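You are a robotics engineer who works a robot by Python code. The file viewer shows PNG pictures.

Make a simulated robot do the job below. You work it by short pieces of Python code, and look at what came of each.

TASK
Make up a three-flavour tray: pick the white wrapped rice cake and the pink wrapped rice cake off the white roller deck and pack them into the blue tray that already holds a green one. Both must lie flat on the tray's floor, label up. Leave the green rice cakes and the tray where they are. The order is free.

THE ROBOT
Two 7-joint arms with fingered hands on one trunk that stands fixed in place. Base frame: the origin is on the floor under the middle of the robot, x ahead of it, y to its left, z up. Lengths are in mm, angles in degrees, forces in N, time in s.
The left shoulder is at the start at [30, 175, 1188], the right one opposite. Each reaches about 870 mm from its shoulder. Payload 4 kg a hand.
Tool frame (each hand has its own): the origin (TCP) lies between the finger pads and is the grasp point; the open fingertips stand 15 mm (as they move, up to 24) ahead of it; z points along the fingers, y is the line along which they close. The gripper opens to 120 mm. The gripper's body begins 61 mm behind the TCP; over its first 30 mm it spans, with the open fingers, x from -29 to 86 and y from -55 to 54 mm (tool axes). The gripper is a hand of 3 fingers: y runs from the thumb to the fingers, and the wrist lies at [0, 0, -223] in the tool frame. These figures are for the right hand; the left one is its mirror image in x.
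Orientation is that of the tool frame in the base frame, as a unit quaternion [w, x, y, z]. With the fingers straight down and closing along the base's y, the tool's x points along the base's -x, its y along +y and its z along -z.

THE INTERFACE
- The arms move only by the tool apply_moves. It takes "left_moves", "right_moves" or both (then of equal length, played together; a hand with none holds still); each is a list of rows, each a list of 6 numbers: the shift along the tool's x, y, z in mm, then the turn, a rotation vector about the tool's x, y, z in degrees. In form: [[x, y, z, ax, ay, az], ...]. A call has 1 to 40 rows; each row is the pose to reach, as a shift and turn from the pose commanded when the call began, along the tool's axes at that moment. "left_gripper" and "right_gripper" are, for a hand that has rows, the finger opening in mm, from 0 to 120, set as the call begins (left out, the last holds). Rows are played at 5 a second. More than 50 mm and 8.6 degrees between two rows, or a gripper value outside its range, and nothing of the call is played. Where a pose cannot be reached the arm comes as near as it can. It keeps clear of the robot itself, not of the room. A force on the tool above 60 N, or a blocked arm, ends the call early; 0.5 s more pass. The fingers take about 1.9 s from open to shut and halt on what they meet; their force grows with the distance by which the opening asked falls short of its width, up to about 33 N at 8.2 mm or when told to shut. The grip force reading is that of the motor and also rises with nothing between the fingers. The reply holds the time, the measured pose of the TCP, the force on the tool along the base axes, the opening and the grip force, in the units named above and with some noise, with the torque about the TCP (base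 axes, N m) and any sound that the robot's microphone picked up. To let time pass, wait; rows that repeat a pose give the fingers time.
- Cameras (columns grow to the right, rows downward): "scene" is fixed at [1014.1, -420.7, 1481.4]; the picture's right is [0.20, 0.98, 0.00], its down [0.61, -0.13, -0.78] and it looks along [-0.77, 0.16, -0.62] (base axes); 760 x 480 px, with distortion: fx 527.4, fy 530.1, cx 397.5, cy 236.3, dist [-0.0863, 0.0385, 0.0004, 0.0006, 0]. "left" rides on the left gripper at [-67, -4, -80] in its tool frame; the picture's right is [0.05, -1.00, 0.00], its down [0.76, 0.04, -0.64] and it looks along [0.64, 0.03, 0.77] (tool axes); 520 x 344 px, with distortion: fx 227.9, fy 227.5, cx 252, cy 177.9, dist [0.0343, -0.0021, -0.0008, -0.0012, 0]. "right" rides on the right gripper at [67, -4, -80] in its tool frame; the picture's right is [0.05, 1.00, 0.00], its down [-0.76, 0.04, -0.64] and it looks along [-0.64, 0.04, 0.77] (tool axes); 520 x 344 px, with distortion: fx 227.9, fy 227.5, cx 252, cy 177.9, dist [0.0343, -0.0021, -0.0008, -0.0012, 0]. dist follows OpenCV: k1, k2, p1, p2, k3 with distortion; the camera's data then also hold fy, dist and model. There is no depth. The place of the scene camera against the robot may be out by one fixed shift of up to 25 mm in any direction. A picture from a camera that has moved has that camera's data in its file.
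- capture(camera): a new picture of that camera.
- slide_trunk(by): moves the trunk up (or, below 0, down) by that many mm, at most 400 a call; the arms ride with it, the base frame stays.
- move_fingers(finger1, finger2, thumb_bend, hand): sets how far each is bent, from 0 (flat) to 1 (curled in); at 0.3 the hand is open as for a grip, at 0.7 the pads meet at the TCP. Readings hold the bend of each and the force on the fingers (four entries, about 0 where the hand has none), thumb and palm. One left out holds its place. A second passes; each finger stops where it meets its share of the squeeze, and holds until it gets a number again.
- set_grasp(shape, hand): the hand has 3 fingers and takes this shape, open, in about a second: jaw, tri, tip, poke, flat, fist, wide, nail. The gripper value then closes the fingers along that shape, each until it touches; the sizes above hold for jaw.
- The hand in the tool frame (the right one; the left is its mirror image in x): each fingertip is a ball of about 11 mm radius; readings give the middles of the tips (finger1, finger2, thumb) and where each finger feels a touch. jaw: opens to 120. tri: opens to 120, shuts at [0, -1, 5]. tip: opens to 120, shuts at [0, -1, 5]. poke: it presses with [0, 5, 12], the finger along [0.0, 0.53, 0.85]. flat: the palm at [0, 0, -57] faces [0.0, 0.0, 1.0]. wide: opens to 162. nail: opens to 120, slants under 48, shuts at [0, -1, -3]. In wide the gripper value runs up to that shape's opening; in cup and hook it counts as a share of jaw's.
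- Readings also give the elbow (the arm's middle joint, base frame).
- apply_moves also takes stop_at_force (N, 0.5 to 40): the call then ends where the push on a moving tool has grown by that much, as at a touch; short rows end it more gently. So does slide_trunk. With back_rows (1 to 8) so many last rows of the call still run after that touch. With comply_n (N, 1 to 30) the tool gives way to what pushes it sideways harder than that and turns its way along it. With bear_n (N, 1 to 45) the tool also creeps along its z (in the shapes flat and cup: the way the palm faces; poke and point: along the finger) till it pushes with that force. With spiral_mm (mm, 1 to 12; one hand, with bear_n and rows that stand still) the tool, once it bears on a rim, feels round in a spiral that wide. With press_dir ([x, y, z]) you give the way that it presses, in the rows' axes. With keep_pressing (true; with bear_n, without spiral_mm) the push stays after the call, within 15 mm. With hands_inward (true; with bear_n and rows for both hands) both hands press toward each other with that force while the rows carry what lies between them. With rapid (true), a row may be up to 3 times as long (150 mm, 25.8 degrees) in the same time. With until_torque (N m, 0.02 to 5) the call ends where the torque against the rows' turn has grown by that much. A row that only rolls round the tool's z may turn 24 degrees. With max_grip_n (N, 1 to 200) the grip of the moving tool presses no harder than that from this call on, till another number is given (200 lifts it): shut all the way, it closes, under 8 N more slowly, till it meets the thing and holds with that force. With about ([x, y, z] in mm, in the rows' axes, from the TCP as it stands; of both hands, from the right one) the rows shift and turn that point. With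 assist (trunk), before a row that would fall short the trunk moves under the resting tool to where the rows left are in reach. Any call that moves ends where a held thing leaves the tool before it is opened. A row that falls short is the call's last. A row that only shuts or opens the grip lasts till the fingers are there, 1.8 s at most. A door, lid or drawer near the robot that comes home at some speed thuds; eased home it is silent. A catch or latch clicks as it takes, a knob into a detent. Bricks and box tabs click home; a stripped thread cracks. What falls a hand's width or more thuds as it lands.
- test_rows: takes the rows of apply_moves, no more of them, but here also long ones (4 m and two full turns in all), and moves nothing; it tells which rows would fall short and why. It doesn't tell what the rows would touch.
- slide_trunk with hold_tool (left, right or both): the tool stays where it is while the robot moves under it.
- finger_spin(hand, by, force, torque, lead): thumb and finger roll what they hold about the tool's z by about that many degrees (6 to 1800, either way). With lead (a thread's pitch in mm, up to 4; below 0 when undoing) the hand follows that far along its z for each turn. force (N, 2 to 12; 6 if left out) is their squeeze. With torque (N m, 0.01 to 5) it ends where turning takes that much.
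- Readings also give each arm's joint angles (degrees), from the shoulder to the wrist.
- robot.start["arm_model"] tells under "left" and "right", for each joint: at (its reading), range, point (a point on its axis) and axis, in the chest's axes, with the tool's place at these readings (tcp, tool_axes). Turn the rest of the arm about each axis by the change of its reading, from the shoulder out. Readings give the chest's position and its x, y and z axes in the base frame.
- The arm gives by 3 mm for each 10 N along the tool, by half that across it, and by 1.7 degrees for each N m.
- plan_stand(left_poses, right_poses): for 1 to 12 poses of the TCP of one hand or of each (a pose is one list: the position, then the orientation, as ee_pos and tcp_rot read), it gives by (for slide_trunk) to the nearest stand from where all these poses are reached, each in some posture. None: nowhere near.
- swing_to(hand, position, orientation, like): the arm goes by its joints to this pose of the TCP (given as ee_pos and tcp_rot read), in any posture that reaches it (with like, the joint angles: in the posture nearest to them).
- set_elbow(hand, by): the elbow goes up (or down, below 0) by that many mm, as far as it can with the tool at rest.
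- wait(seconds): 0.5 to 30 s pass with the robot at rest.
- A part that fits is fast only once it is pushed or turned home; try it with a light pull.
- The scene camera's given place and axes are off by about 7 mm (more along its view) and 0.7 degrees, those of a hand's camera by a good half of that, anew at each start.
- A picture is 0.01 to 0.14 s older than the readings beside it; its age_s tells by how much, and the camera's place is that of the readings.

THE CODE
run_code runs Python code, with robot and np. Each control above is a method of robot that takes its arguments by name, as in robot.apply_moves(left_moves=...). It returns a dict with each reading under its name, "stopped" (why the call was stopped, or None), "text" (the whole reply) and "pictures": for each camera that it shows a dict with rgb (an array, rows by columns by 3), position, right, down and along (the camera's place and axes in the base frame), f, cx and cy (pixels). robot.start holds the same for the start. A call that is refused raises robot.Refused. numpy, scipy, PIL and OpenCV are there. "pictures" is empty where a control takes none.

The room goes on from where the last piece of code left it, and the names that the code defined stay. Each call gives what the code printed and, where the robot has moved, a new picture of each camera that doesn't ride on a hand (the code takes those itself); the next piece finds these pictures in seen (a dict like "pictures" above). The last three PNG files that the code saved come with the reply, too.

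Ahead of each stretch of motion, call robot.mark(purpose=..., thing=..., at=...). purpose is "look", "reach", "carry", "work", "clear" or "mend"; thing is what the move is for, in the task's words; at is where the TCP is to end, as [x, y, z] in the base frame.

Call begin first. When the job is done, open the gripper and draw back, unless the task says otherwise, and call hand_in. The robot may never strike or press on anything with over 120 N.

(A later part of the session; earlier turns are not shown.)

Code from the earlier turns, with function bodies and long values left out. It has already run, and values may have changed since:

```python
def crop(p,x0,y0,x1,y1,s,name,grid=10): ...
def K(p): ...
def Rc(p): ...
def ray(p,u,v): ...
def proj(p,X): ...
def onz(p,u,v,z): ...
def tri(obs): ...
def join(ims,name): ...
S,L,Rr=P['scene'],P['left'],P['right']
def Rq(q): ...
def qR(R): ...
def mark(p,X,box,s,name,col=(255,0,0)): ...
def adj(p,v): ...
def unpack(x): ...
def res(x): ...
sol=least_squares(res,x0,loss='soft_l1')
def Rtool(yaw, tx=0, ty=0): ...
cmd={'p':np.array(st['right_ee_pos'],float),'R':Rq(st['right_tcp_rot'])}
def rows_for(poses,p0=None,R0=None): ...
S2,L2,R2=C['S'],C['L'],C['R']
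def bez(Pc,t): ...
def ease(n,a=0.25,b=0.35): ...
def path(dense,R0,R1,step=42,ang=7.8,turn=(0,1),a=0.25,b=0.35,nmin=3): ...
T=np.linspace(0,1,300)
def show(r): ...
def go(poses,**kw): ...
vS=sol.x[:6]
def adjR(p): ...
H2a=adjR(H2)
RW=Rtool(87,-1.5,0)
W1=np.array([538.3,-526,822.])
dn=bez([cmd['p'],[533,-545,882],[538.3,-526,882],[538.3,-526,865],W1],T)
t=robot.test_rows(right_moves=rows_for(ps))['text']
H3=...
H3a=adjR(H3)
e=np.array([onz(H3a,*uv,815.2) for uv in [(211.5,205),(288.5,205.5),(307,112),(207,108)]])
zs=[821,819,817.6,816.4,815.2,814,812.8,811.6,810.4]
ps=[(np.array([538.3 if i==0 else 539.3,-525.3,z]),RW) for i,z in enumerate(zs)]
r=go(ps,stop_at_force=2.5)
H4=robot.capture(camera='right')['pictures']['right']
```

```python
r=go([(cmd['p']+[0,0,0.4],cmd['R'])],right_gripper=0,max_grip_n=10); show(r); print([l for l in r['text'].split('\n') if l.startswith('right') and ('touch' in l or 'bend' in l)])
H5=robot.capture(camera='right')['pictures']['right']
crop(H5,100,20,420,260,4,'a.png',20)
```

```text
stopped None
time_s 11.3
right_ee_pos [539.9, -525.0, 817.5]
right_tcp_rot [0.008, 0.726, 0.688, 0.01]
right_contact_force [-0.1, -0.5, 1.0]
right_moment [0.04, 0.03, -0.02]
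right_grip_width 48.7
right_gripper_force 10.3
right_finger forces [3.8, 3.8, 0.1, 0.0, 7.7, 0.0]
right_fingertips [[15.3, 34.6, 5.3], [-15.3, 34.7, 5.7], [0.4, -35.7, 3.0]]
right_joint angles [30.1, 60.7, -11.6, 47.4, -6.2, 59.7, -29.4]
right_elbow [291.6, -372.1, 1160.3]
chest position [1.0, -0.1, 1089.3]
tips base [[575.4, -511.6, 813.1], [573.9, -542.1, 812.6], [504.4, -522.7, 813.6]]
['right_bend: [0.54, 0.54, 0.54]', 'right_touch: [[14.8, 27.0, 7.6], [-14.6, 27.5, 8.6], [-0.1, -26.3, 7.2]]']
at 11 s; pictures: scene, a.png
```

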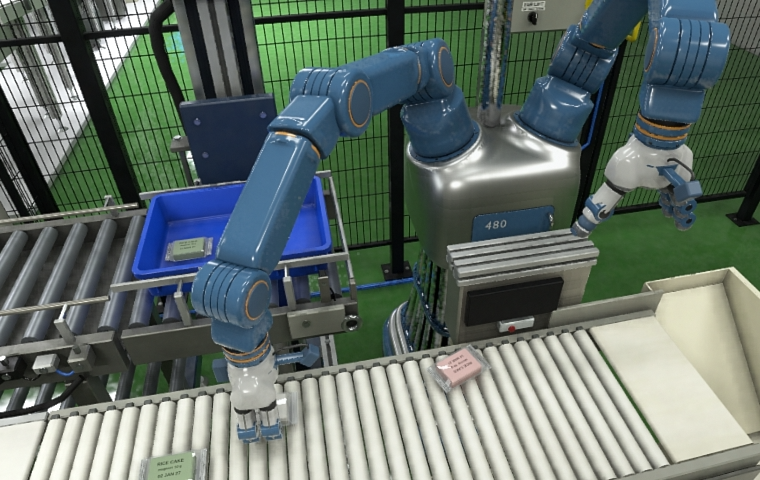

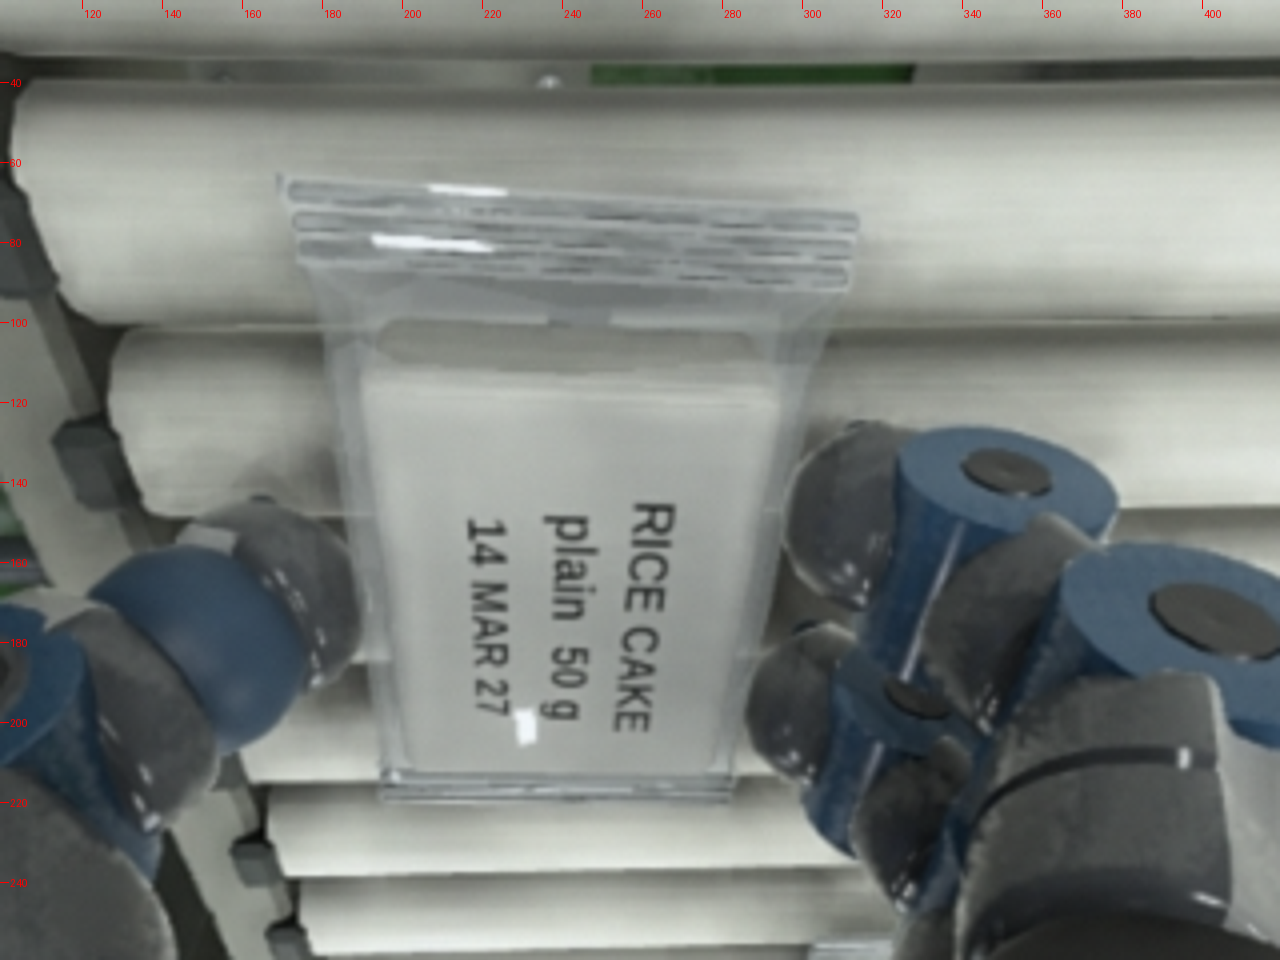

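```python
RT=Rtool(90.5,-1.5,0); TW=np.array([150,-568,844.])
cmd['p']=np.array(r['right_ee_pos'],float); p0=cmd['p']
dn=bez([p0,p0+[0,0,110],[520,-528,1010],[165,-566,1040],[150,-568,960],TW],T)
ps=path(dn,cmd['R'],RT,step=40,turn=(0.15,0.8),a=0.3,b=0.4)
print(np.array([p for p,_ in ps]).round())
robot.mark(purpose='carry',thing='white wrapped rice cake',at=[150,-568,834])
t=robot.test_rows(right_moves=rows_for(ps))['text']; print(len(ps),t)
if 'every row is in reach' in t:
    r=go(ps); show(r)
    H6=robot.capture(camera='right')['pictures']['right']
    crop(H6,0,0,520,344,3,'a.png',20)
    crop(robot.capture(camera='scene')['pictures']['scene'],120,140,360,310,5,'b.png',20)
```

```text
[[ 540. -525.  823.]
 [ 539. -525.  838.]
 [ 537. -525.  861.]
 [ 528. -526.  891.]
 [ 509. -529.  920.]
 [ 480. -532.  945.]
 [ 446. -536.  963.]
 [ 410. -540.  976.]
 [ 372. -544.  984.]
 [ 334. -548.  988.]
 [ 296. -552.  988.]
 [ 257. -556.  983.]
 [ 221. -560.  973.]
 [ 189. -564.  955.]
 [ 167. -566.  929.]
 [ 155. -567.  902.]
 [ 151. -568.  877.]
 [ 150. -568.  859.]
 [ 150. -568.  848.]
 [ 150. -568.  844.]]
20 every row is in reach
right fingertips at the last pose, as now bent (base frame): [[185.0, -553.0, 841.0], [185.0, -583.0, 841.0], [114.0, -569.0, 841.0]]
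stopped None
time_s 15.6
right_ee_pos [152.7, -568.6, 845.4]
right_tcp_rot [0.011, 0.705, 0.709, 0.008]
right_contact_force [0.6, 0.2, -0.5]
right_moment [-0.02, 0.01, -0.02]
right_grip_width 48.6
right_gripper_force 10.0
right_finger forces [3.7, 3.6, 0.1, 0.0, 7.1, 0.1]
right_fingertips [[15.3, 34.6, 5.3], [-15.3, 34.7, 5.7], [0.0, -34.8, 2.9]]
right_joint angles [57.3, 21.0, -18.7, 113.8, 5.5, 26.4, -78.8]
right_elbow [99.6, -405.3, 1327.0]
chest position [0.8, -0.1, 1089.3]
tips base [[187.3, -553.1, 841.0], [187.6, -583.7, 840.7], [118.0, -568.8, 841.6]]
at 16 s; pictures: scene, a.png, b.png
```

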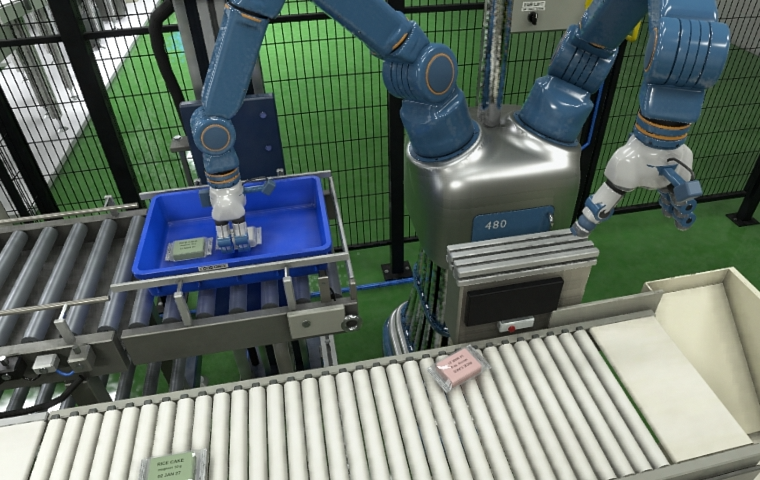

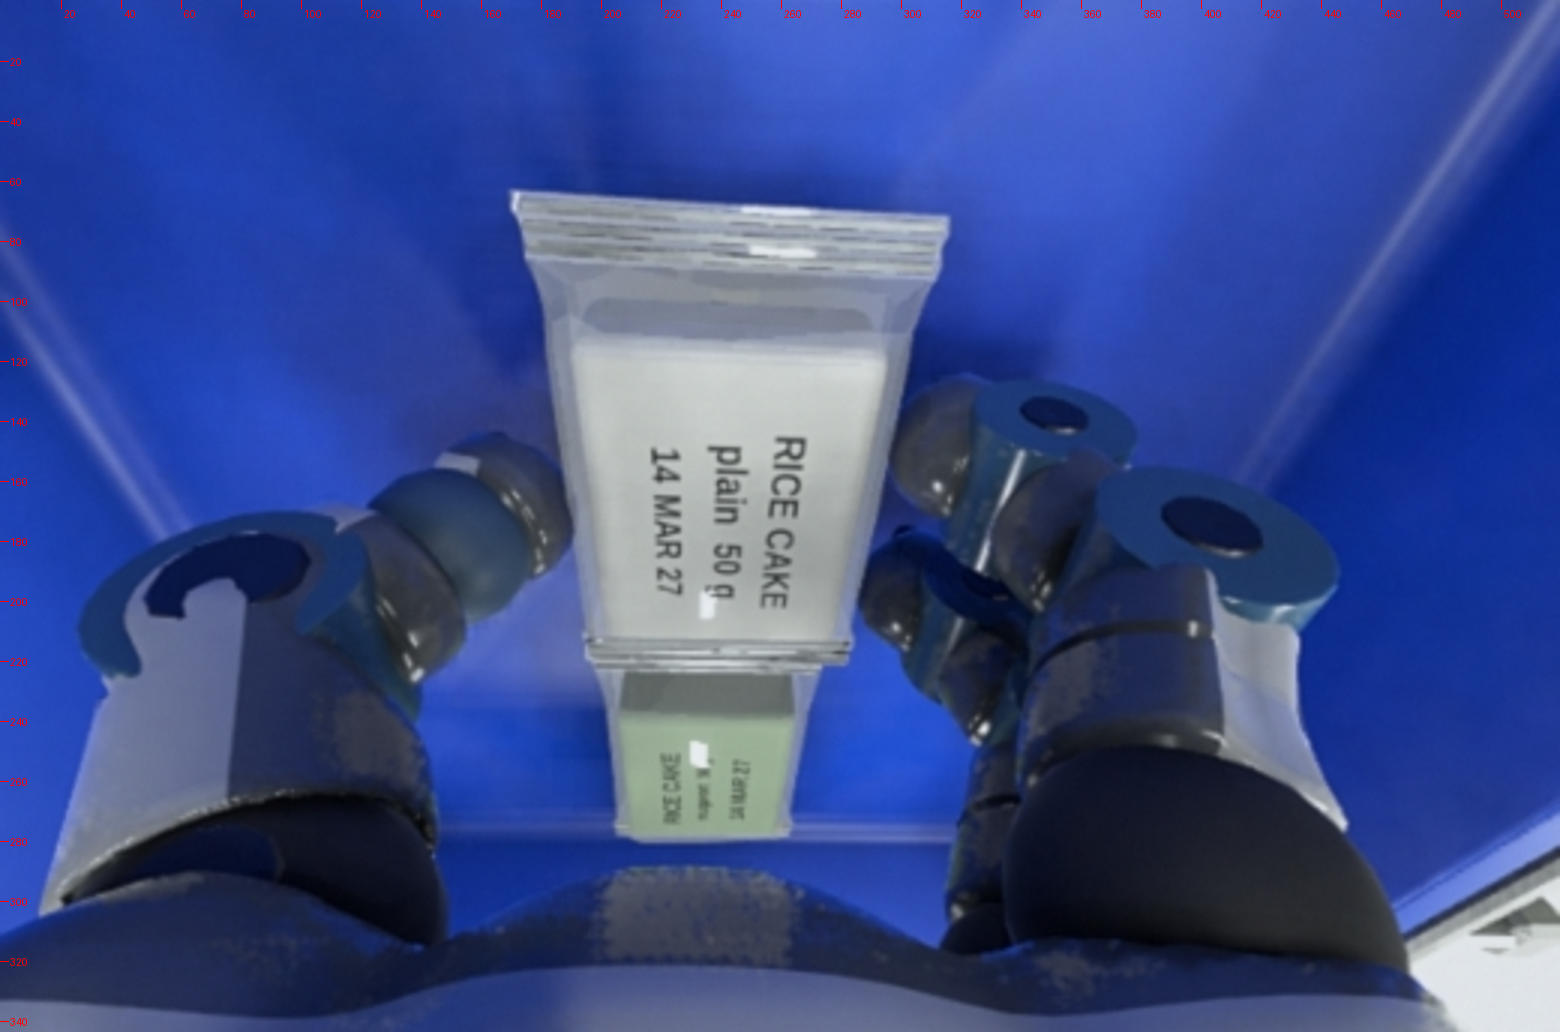

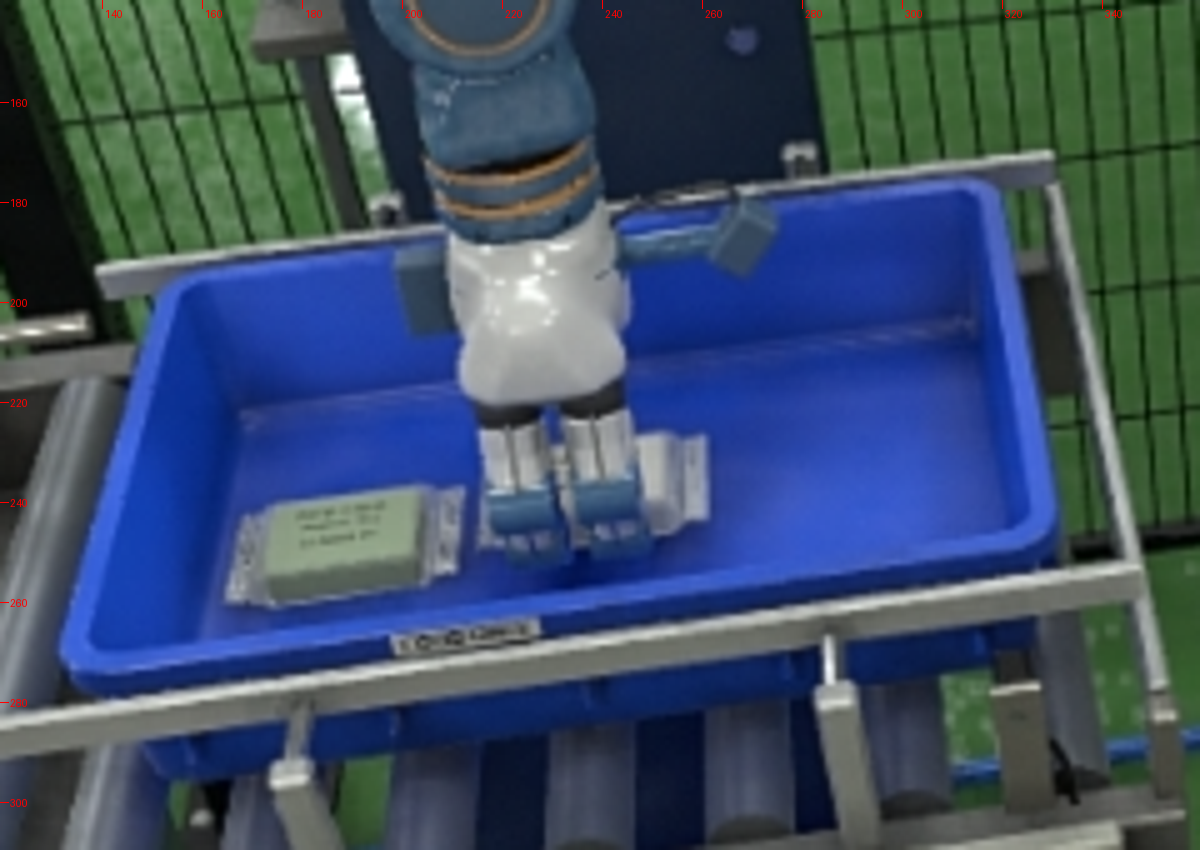

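```python
zs=[841,838.5,836.8,835.4,834.2,833,831.8,830.6,829.4,828.2,827,825.8]
ps=[(np.array([150,-568,z]),RT) for z in zs]
r=go(ps,stop_at_force=2.5); show(r)
H7=robot.capture(camera='right')['pictures']['right']
crop(H7,100,20,420,300,4,'a.png',20)
```

```text
stopped stopped in row 9 (right hand): the force on the tool changed by as much as was asked; the commanded pose now lies on the row's line, as far along as the tool got
time_s 18.0
right_ee_pos [151.3, -568.8, 833.6]
right_tcp_rot [0.01, 0.705, 0.709, 0.007]
right_contact_force [-0.5, -0.6, 0.6]
right_moment [0.05, -0.02, 0.03]
right_grip_width 48.6
right_gripper_force 10.3
right_finger forces [4.2, 3.6, 0.0, 0.0, 8.1, 0.1]
right_fingertips [[15.3, 34.6, 5.3], [-15.3, 34.7, 5.7], [0.0, -34.8, 2.9]]
right_joint angles [58.3, 22.7, -17.9, 113.6, 6.3, 24.8, -79.6]
right_elbow [106.6, -408.0, 1320.1]
chest position [0.7, 0.0, 1089.3]
tips base [[185.9, -553.3, 829.1], [186.2, -583.9, 828.8], [116.6, -569.0, 829.9]]
at 18 s; pictures: scene, a.png
```

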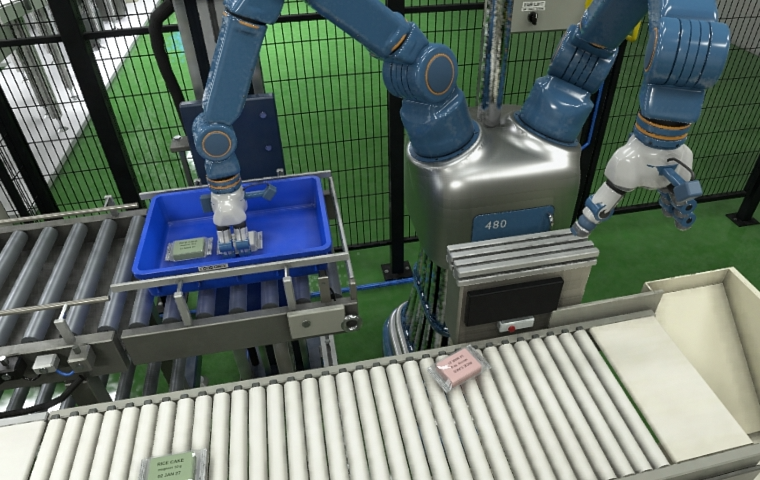

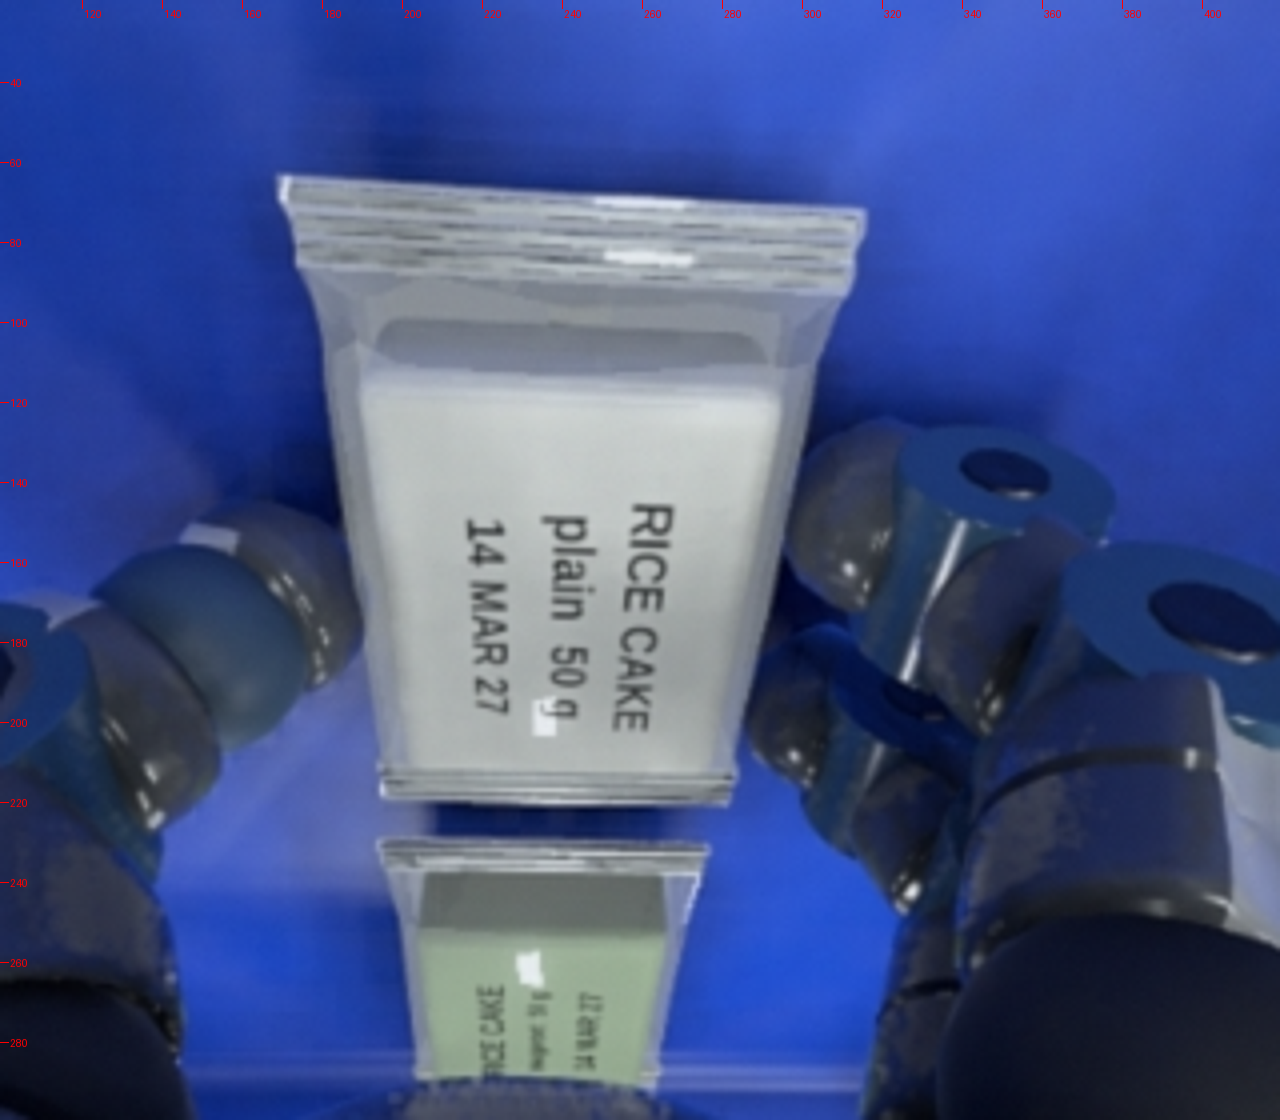

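```python
import itertools
def boxpts(lo,hi,n=5): return np.array(list(itertools.product(*[np.linspace(a,b,n) for a,b in zip(lo,hi)])))
HAND=np.vstack([boxpts([-28,-58,-60],[28,58,16]),boxpts([-32,-56,-125],[32,56,-60]),boxpts([30,-19,-110],[86,12,-72]),boxpts([-55,-20,-150],[-30,20,-90]),boxpts([-45,-45,-270],[45,45,-130])])
OBS={'boxtop':([378,-216,700],[450,22,941]),'panel':([440,-200,830],[463,-38,899]),'trayfront':([268,-800,700],[360,-350,885]),'traywall+y':([20,-408,700],[300,-350,885]),'left':([470,-95,1040],[620,90,1400])}
def clear(poses):
    out={}
    for k,(lo,hi) in OBS.items():
        m=1e9
        for p,R in poses:
            X=p+HAND@R.T; d=np.linalg.norm(np.maximum(0,np.maximum(np.array(lo)-X,X-np.array(hi))),axis=1).min(); m=min(m,d)
        out[k]=round(m,1)
    return out
Sn=adj(seen['scene'],vS)
print('pink change',np.abs(seen['scene']['rgb'][340:395,425:495].astype(int)-S['rgb'][340:395,425:495]).mean())
RP=Rtool(111,-1,1); preP=np.array([522.5,-229,872.])
p0=cmd['p']+[0,0,0.5]
dn=bez([p0,p0+[0,0,130],[190,-535,1050],[500,-340,1010],[524,-240,960],preP],T)
ps=path(dn,cmd['R'],RP,step=42,turn=(0.15,0.85),a=0.3,b=0.4)
print(np.array([p for p,_ in ps]).round()); print(clear(ps),clear([(np.array([522,-229,817.]),RP)]))
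t=robot.test_rows(right_moves=rows_for(ps))['text']; print(len(ps),t)
if 'every row is in reach' in t and min(clear(ps).values())>12:
    robot.mark(purpose='clear',thing='white wrapped rice cake',at=[float(v) for v in p0])
    r=go([(p0,cmd['R'])],right_gripper=66); print(r['stopped'],r['right_grip_width'],r['right_finger forces'])
    if r['right_grip_width']>60:
        robot.mark(purpose='reach',thing='pink wrapped rice cake',at=[522,-229,817])
        r=go(ps); show(r)
        H8=robot.capture(camera='right')['pictures']['right']; L8=robot.capture(camera='left')['pictures']['left']
        crop(H8,0,0,520,344,3,'a.png',20); crop(L8,200,0,520,240,4,'b.png',20)
```

```text
pink change 3.936103896103896
[[ 151. -569.  840.]
 [ 152. -568.  855.]
 [ 154. -567.  879.]
 [ 162. -561.  910.]
 [ 179. -549.  940.]
 [ 205. -530.  965.]
 [ 236. -507.  981.]
 [ 268. -483.  991.]
 [ 301. -458.  996.]
 [ 333. -432.  998.]
 [ 365. -406.  996.]
 [ 397. -379.  992.]
 [ 427. -351.  985.]
 [ 456. -323.  975.]
 [ 480. -297.  961.]
 [ 500. -272.  945.]
 [ 514. -252.  925.]
 [ 520. -239.  905.]
 [ 522. -232.  887.]
 [ 523. -230.  876.]
 [ 522. -229.  872.]]
{'boxtop': np.float64(9.3), 'panel': np.float64(23.3), 'trayfront': np.float64(48.7), 'traywall+y': np.float64(78.9), 'left': np.float64(66.2)} {'boxtop': np.float64(8.9), 'panel': np.float64(9.6), 'trayfront': np.float64(138.0), 'traywall+y': np.float64(191.6), 'left': np.float64(81.2)}
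21 every row is in reach
right fingertips at the last pose, as now bent (base frame): [[548.0, -201.0, 869.0], [558.0, -229.0, 869.0], [488.0, -241.0, 869.0]]
at 18 s; pictures: scene
```

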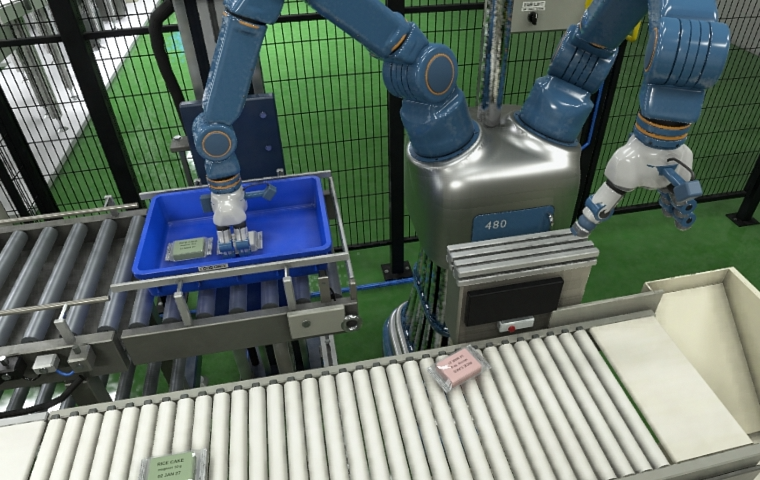

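```python
RP=Rtool(110.5,-0.5,2); preP=np.array([526,-231,872.])
dn=bez([p0,p0+[0,0,130],[190,-540,1050],[530,-360,1010],[534,-245,960],preP],T)
ps=path(dn,cmd['R'],RP,step=42,turn=(0.15,0.85),a=0.3,b=0.4)
print(clear(ps),clear([(np.array([522.5,-229.5,817.]),RP)]))
t=robot.test_rows(right_moves=rows_for(ps))['text']; print(len(ps),t)
if 'every row is in reach' in t and min(clear(ps).values())>12:
    robot.mark(purpose='clear',thing='white wrapped rice cake',at=[float(v) for v in p0])
    r=go([(p0,cmd['R'])],right_gripper=66); print(r['stopped'],r['right_grip_width'],r['right_finger forces'])
    if r['right_grip_width']>60:
        robot.mark(purpose='reach',thing='pink wrapped rice cake',at=[522,-229,817])
        r=go(ps); show(r)
        H8=robot.capture(camera='right')['pictures']['right']; L8=robot.capture(camera='left')['pictures']['left']
        crop(H8,0,0,520,344,3,'a.png',20); crop(L8,200,0,520,240,4,'b.png',20)
```

```text
{'boxtop': np.float64(14.3), 'panel': np.float64(24.5), 'trayfront': np.float64(48.4), 'traywall+y': np.float64(78.8), 'left': np.float64(70.0)} {'boxtop': np.float64(10.5), 'panel': np.float64(11.9), 'trayfront': np.float64(138.3), 'traywall+y': np.float64(192.2), 'left': np.float64(85.0)}
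22 every row is in reach
right fingertips at the last pose, as now bent (base frame): [[551.0, -203.0, 869.0], [562.0, -231.0, 868.0], [491.0, -242.0, 870.0]]
None 65.4 [0.0, 0.0, 0.0, 0.0, 0.0, 0.1]
stopped None
time_s 24.0
right_ee_pos [523.8, -229.6, 873.5]
right_tcp_rot [-0.012, 0.569, 0.822, 0.014]
right_contact_force [-0.2, 0.0, -0.5]
right_moment [-0.01, 0.03, -0.01]
right_grip_width 65.8
right_gripper_force 0.0
right_finger forces [0.0, 0.0, 0.1, 0.0, 0.1, 0.0]
right_fingertips [[15.4, 43.1, 5.5], [-13.9, 43.0, 5.0], [-0.2, -45.0, 3.2]]
right_joint angles [4.6, 43.1, -2.8, 91.7, -22.5, 45.6, -11.3]
right_elbow [284.7, -271.1, 1287.4]
chest position [1.0, 0.0, 1089.3]
tips base [[558.7, -199.8, 869.0], [568.9, -227.3, 868.4], [481.7, -245.5, 869.9]]
at 24 s; pictures: scene, a.png, b.png
```

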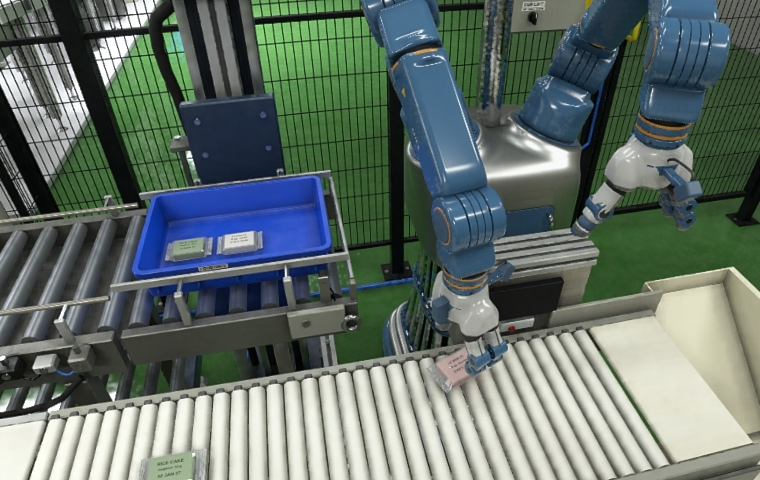

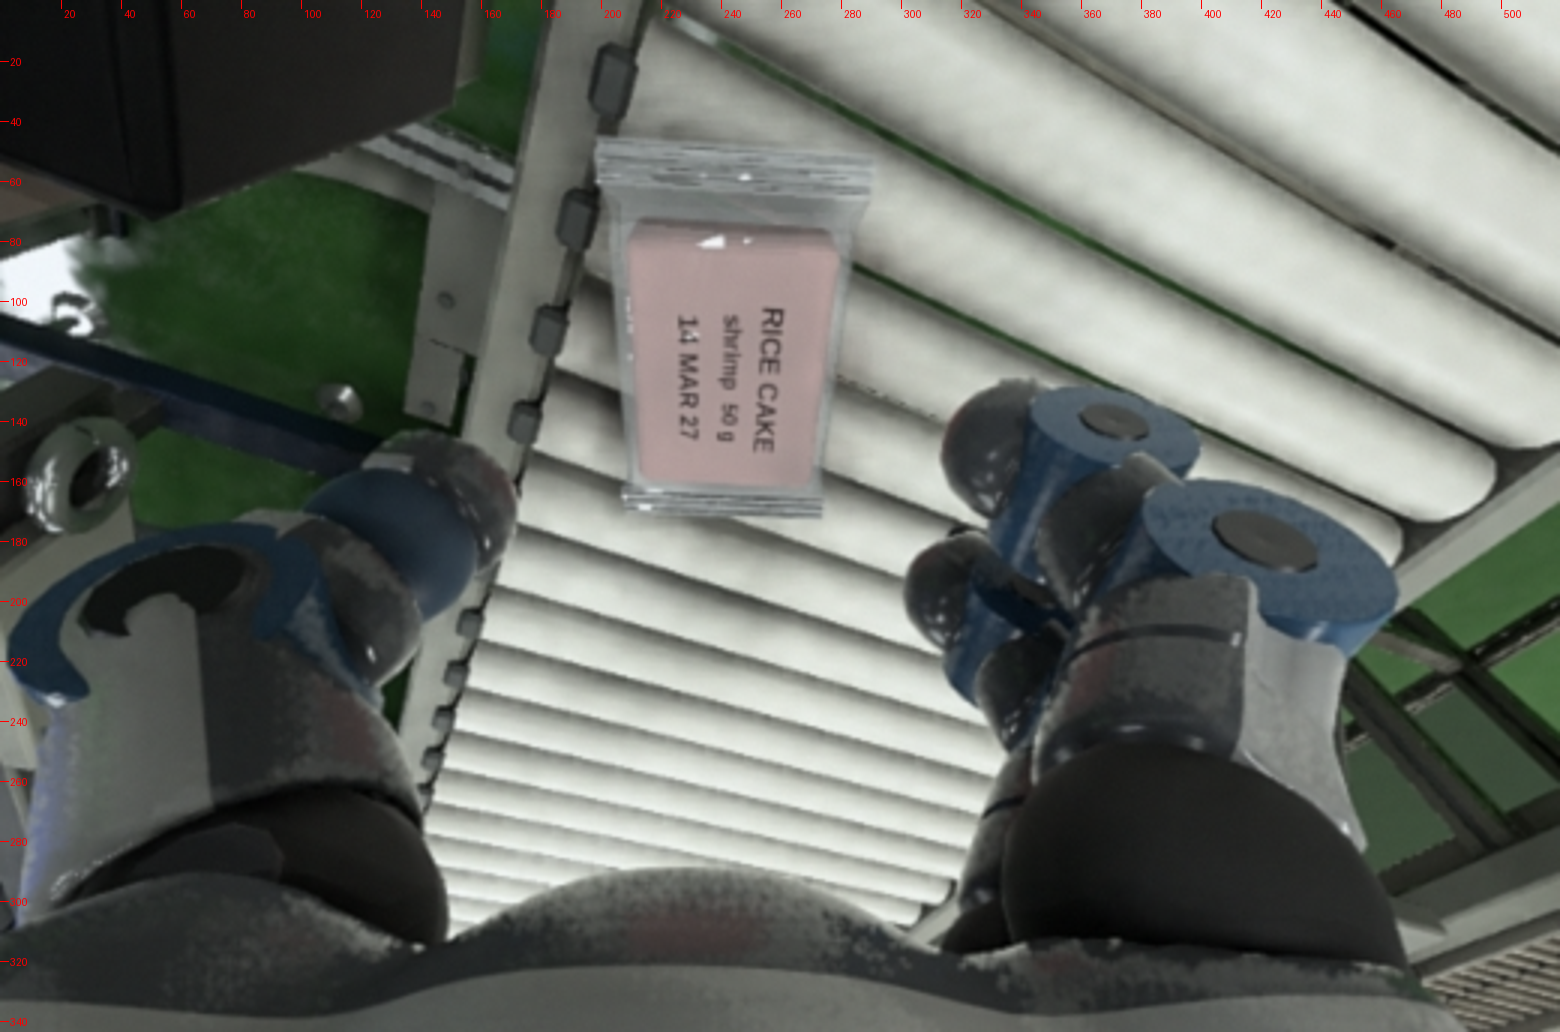

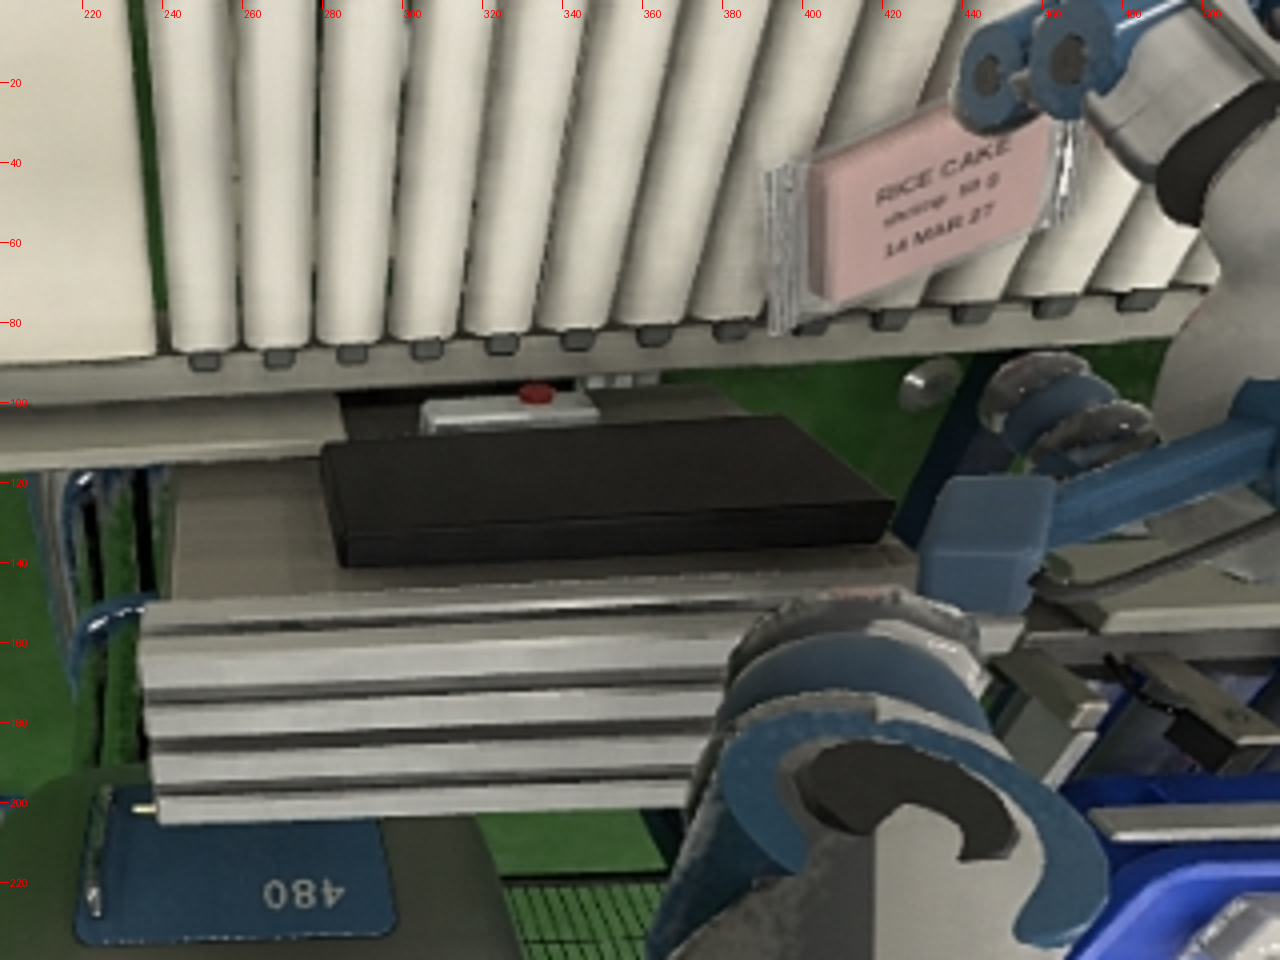

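```python
H8a=adjR(H8); L8a=adj(L8,sol.x[6:12])
e=np.array([onz(H8a,*uv,815.2) for uv in [(209.5,80),(279.5,82.5),(270.5,162.5),(212.5,160)]]); print(e,e.mean(0))
l=(e[0]-e[3]+e[1]-e[2]); print(np.degrees(np.arctan2(l[1],l[0])))
e=np.array([onz(H8a,*uv,809) for uv in [(198,45),(290.5,53),(273.5,172),(207,170.5)]]); print(e,e.mean(0))
l=(e[0]-e[3]+e[1]-e[2]); print(np.degrees(np.arctan2(l[1],l[0])))
print('held white crimp in tool frame')
H5a=adjR(H5); e=np.array([onz(H5a,*uv,809) for uv in [(169,63),(314,73),(282,220),(195,219.5)]]); print(e.mean(0))
print('panel corner',tri([(H8a,60,68.5),(L8a,423,124.5),(S2,469.5,296)]), tri([(H8a,151,34),(L8a,395,103.5)]))
print('H8 cam',H8a['position'])
print(np.array(r['right_ee_pos'])-cmd['p'])
```

```text
[[ 492.04 -212.14  815.2 ]
 [ 530.69 -196.66  815.2 ]
 [ 551.79 -250.41  815.2 ]
 [ 510.89 -265.62  815.2 ]] [ 521.35 -231.21  815.2 ]
110.43161928535952
[[ 480.45 -198.82  809.  ]
 [ 530.29 -181.08  809.  ]
 [ 560.6  -261.37  809.  ]
 [ 510.51 -281.29  809.  ]] [ 520.46 -230.64  809.  ]
110.35242583069373
held white crimp in tool frame
[ 538.11 -523.62  809.  ]
panel corner (array([ 462.3, -198.3,  897.6]), [np.float64(0.7), np.float64(1.3), np.float64(1.1)]) (array([ 460.3, -200. ,  826.5]), [np.float64(0.5), np.float64(0.5)])
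H8 cam [ 497.77 -168.13  958.43]
[-2.2  1.4  1.5]
at 24 s; pictures: none, as the robot has not moved
```

```python
P1=np.array([523.8,-231.8,816.6])
dn=bez([cmd['p'],[524,-231.8,855],[523.8,-231.8,840],P1],T)
ps=path(dn,cmd['R'],RP,step=13,a=0.25,b=0.6)
print(np.array([p for p,_ in ps]).round(1))
r=go(ps); show(r)
H9=robot.capture(camera='right')['pictures']['right']; L9=robot.capture(camera='left')['pictures']['left']
crop(H9,100,20,420,260,4,'a.png',20); crop(L9,300,0,520,180,5,'b.png',20)
```

```text
[[ 525.5 -231.2  867.2]
 [ 524.6 -231.5  856.4]
 [ 524.1 -231.7  845. ]
 [ 523.9 -231.8  834. ]
 [ 523.8 -231.8  824.8]
 [ 523.8 -231.8  818.7]
 [ 523.8 -231.8  816.6]]
stopped None
time_s 25.8
right_ee_pos [522.8, -230.9, 817.5]
right_tcp_rot [-0.012, 0.569, 0.822, 0.014]
right_contact_force [-0.1, 0.3, 0.3]
right_moment [-0.03, -0.03, 0.03]
right_grip_width 65.8
right_gripper_force 0.0
right_finger forces [0.1, 1.0, 0.0, 0.1, 0.0, 0.1]
right_fingertips [[15.4, 43.1, 5.5], [-13.9, 43.0, 5.0], [-0.2, -45.0, 3.2]]
right_joint angles [6.1, 49.5, -4.1, 91.3, -23.6, 39.1, -10.9]
right_elbow [303.6, -269.7, 1256.9]
chest position [0.8, 0.0, 1089.3]
tips base [[557.7, -201.1, 813.0], [567.9, -228.6, 812.4], [480.7, -246.8, 813.9]]
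at 26 s; pictures: scene, a.png, b.png
```

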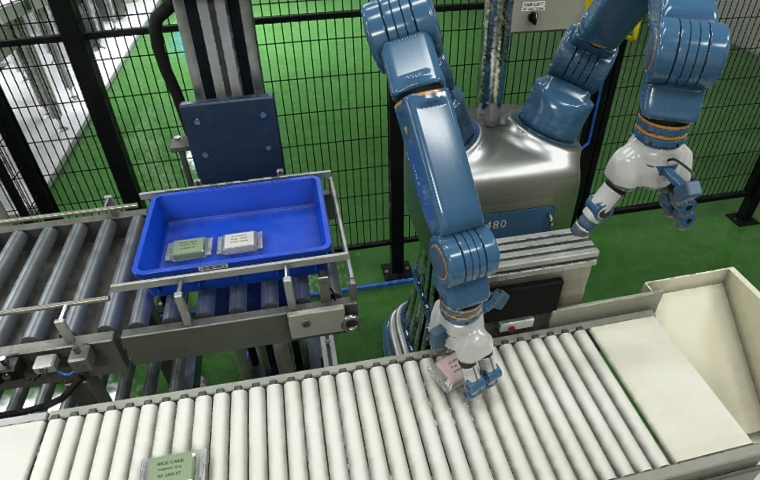

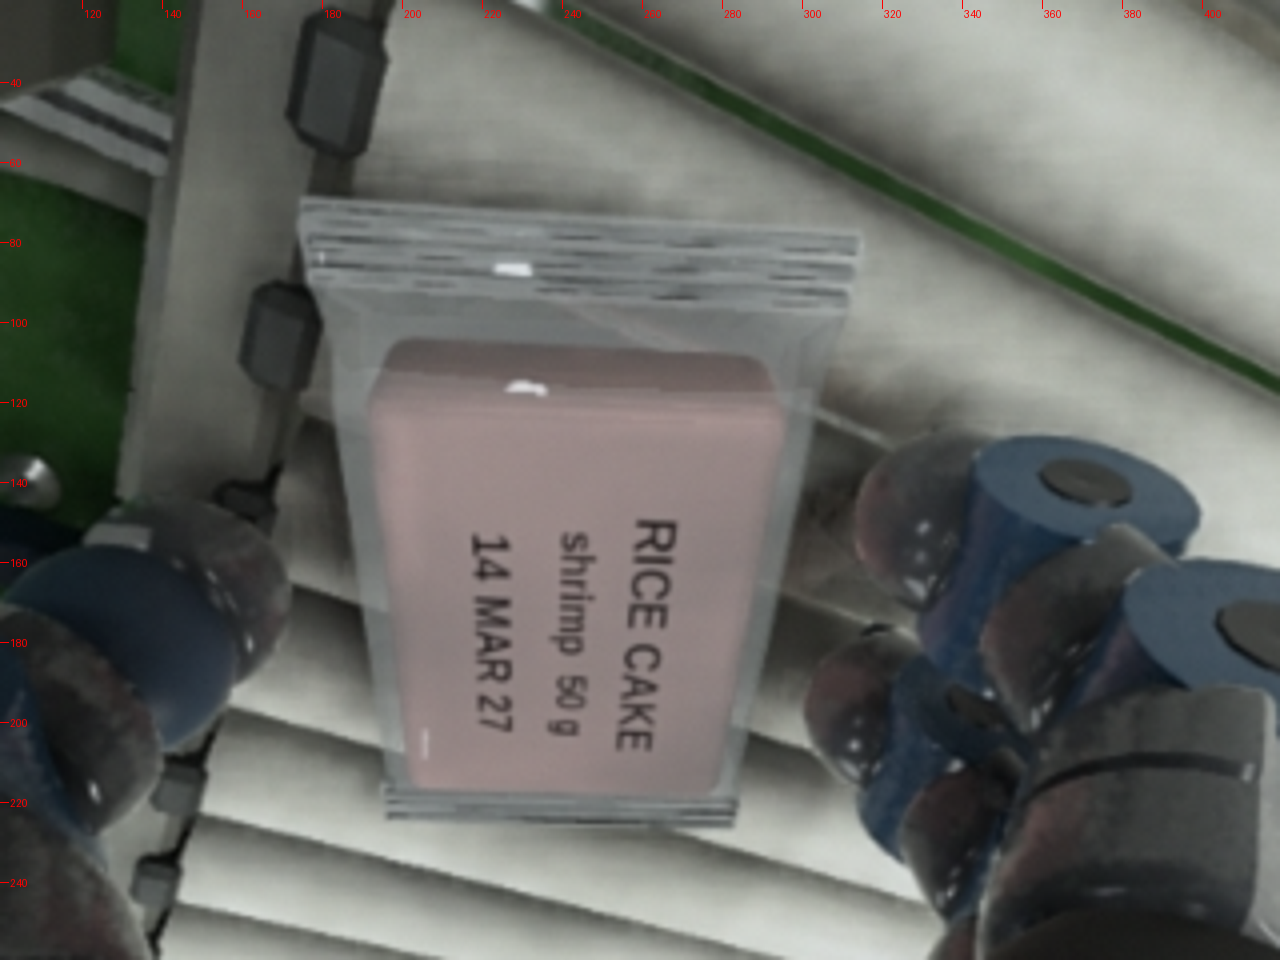

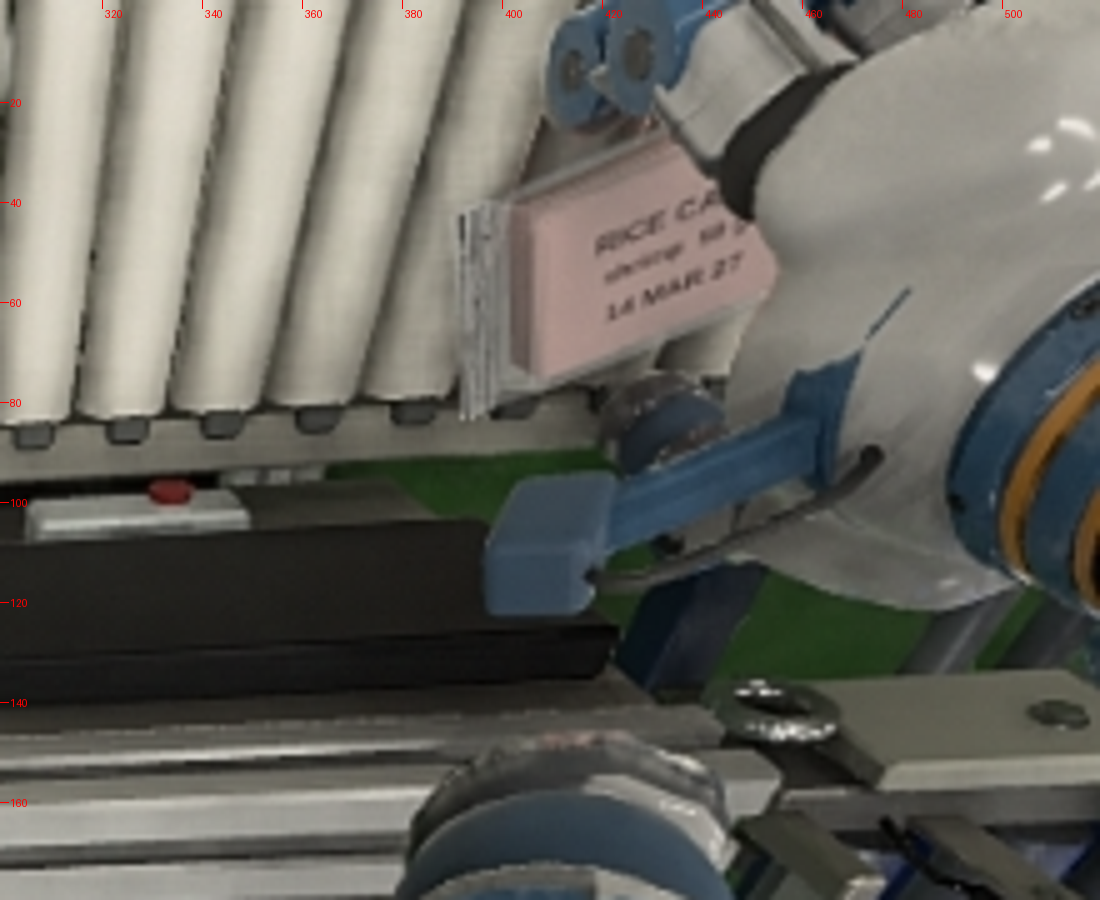

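```python
r=go([(cmd['p']+[0,0,0.3],cmd['R'])],right_gripper=0,max_grip_n=10); show(r); print(r.get('right_touch'))
H10=robot.capture(camera='right')['pictures']['right']
crop(H10,100,20,420,260,4,'a.png',20)
```

```text
stopped None
time_s 27.1
right_ee_pos [521.9, -230.5, 818.0]
right_tcp_rot [-0.013, 0.569, 0.822, 0.015]
right_contact_force [-0.2, -0.3, 0.5]
right_moment [-0.01, 0.01, 0.0]
right_grip_width 49.1
right_gripper_force 9.7
right_finger forces [2.7, 2.7, 0.0, 0.0, 5.1, 0.0]
right_fingertips [[15.0, 35.9, 5.0], [-15.2, 34.7, 5.4], [-1.1, -36.3, 3.2]]
right_joint angles [6.0, 49.3, -4.0, 91.4, -23.6, 39.2, -10.9]
right_elbow [304.2, -269.2, 1261.9]
chest position [0.9, 0.0, 1089.3]
tips base [[550.2, -203.6, 813.9], [559.7, -232.3, 812.4], [488.3, -244.2, 814.4]]
[[15.4, 27.1, 7.8], [-15.4, 26.9, 6.5], [0.0, -26.3, 7.0]]
at 27 s; pictures: scene, a.png
```

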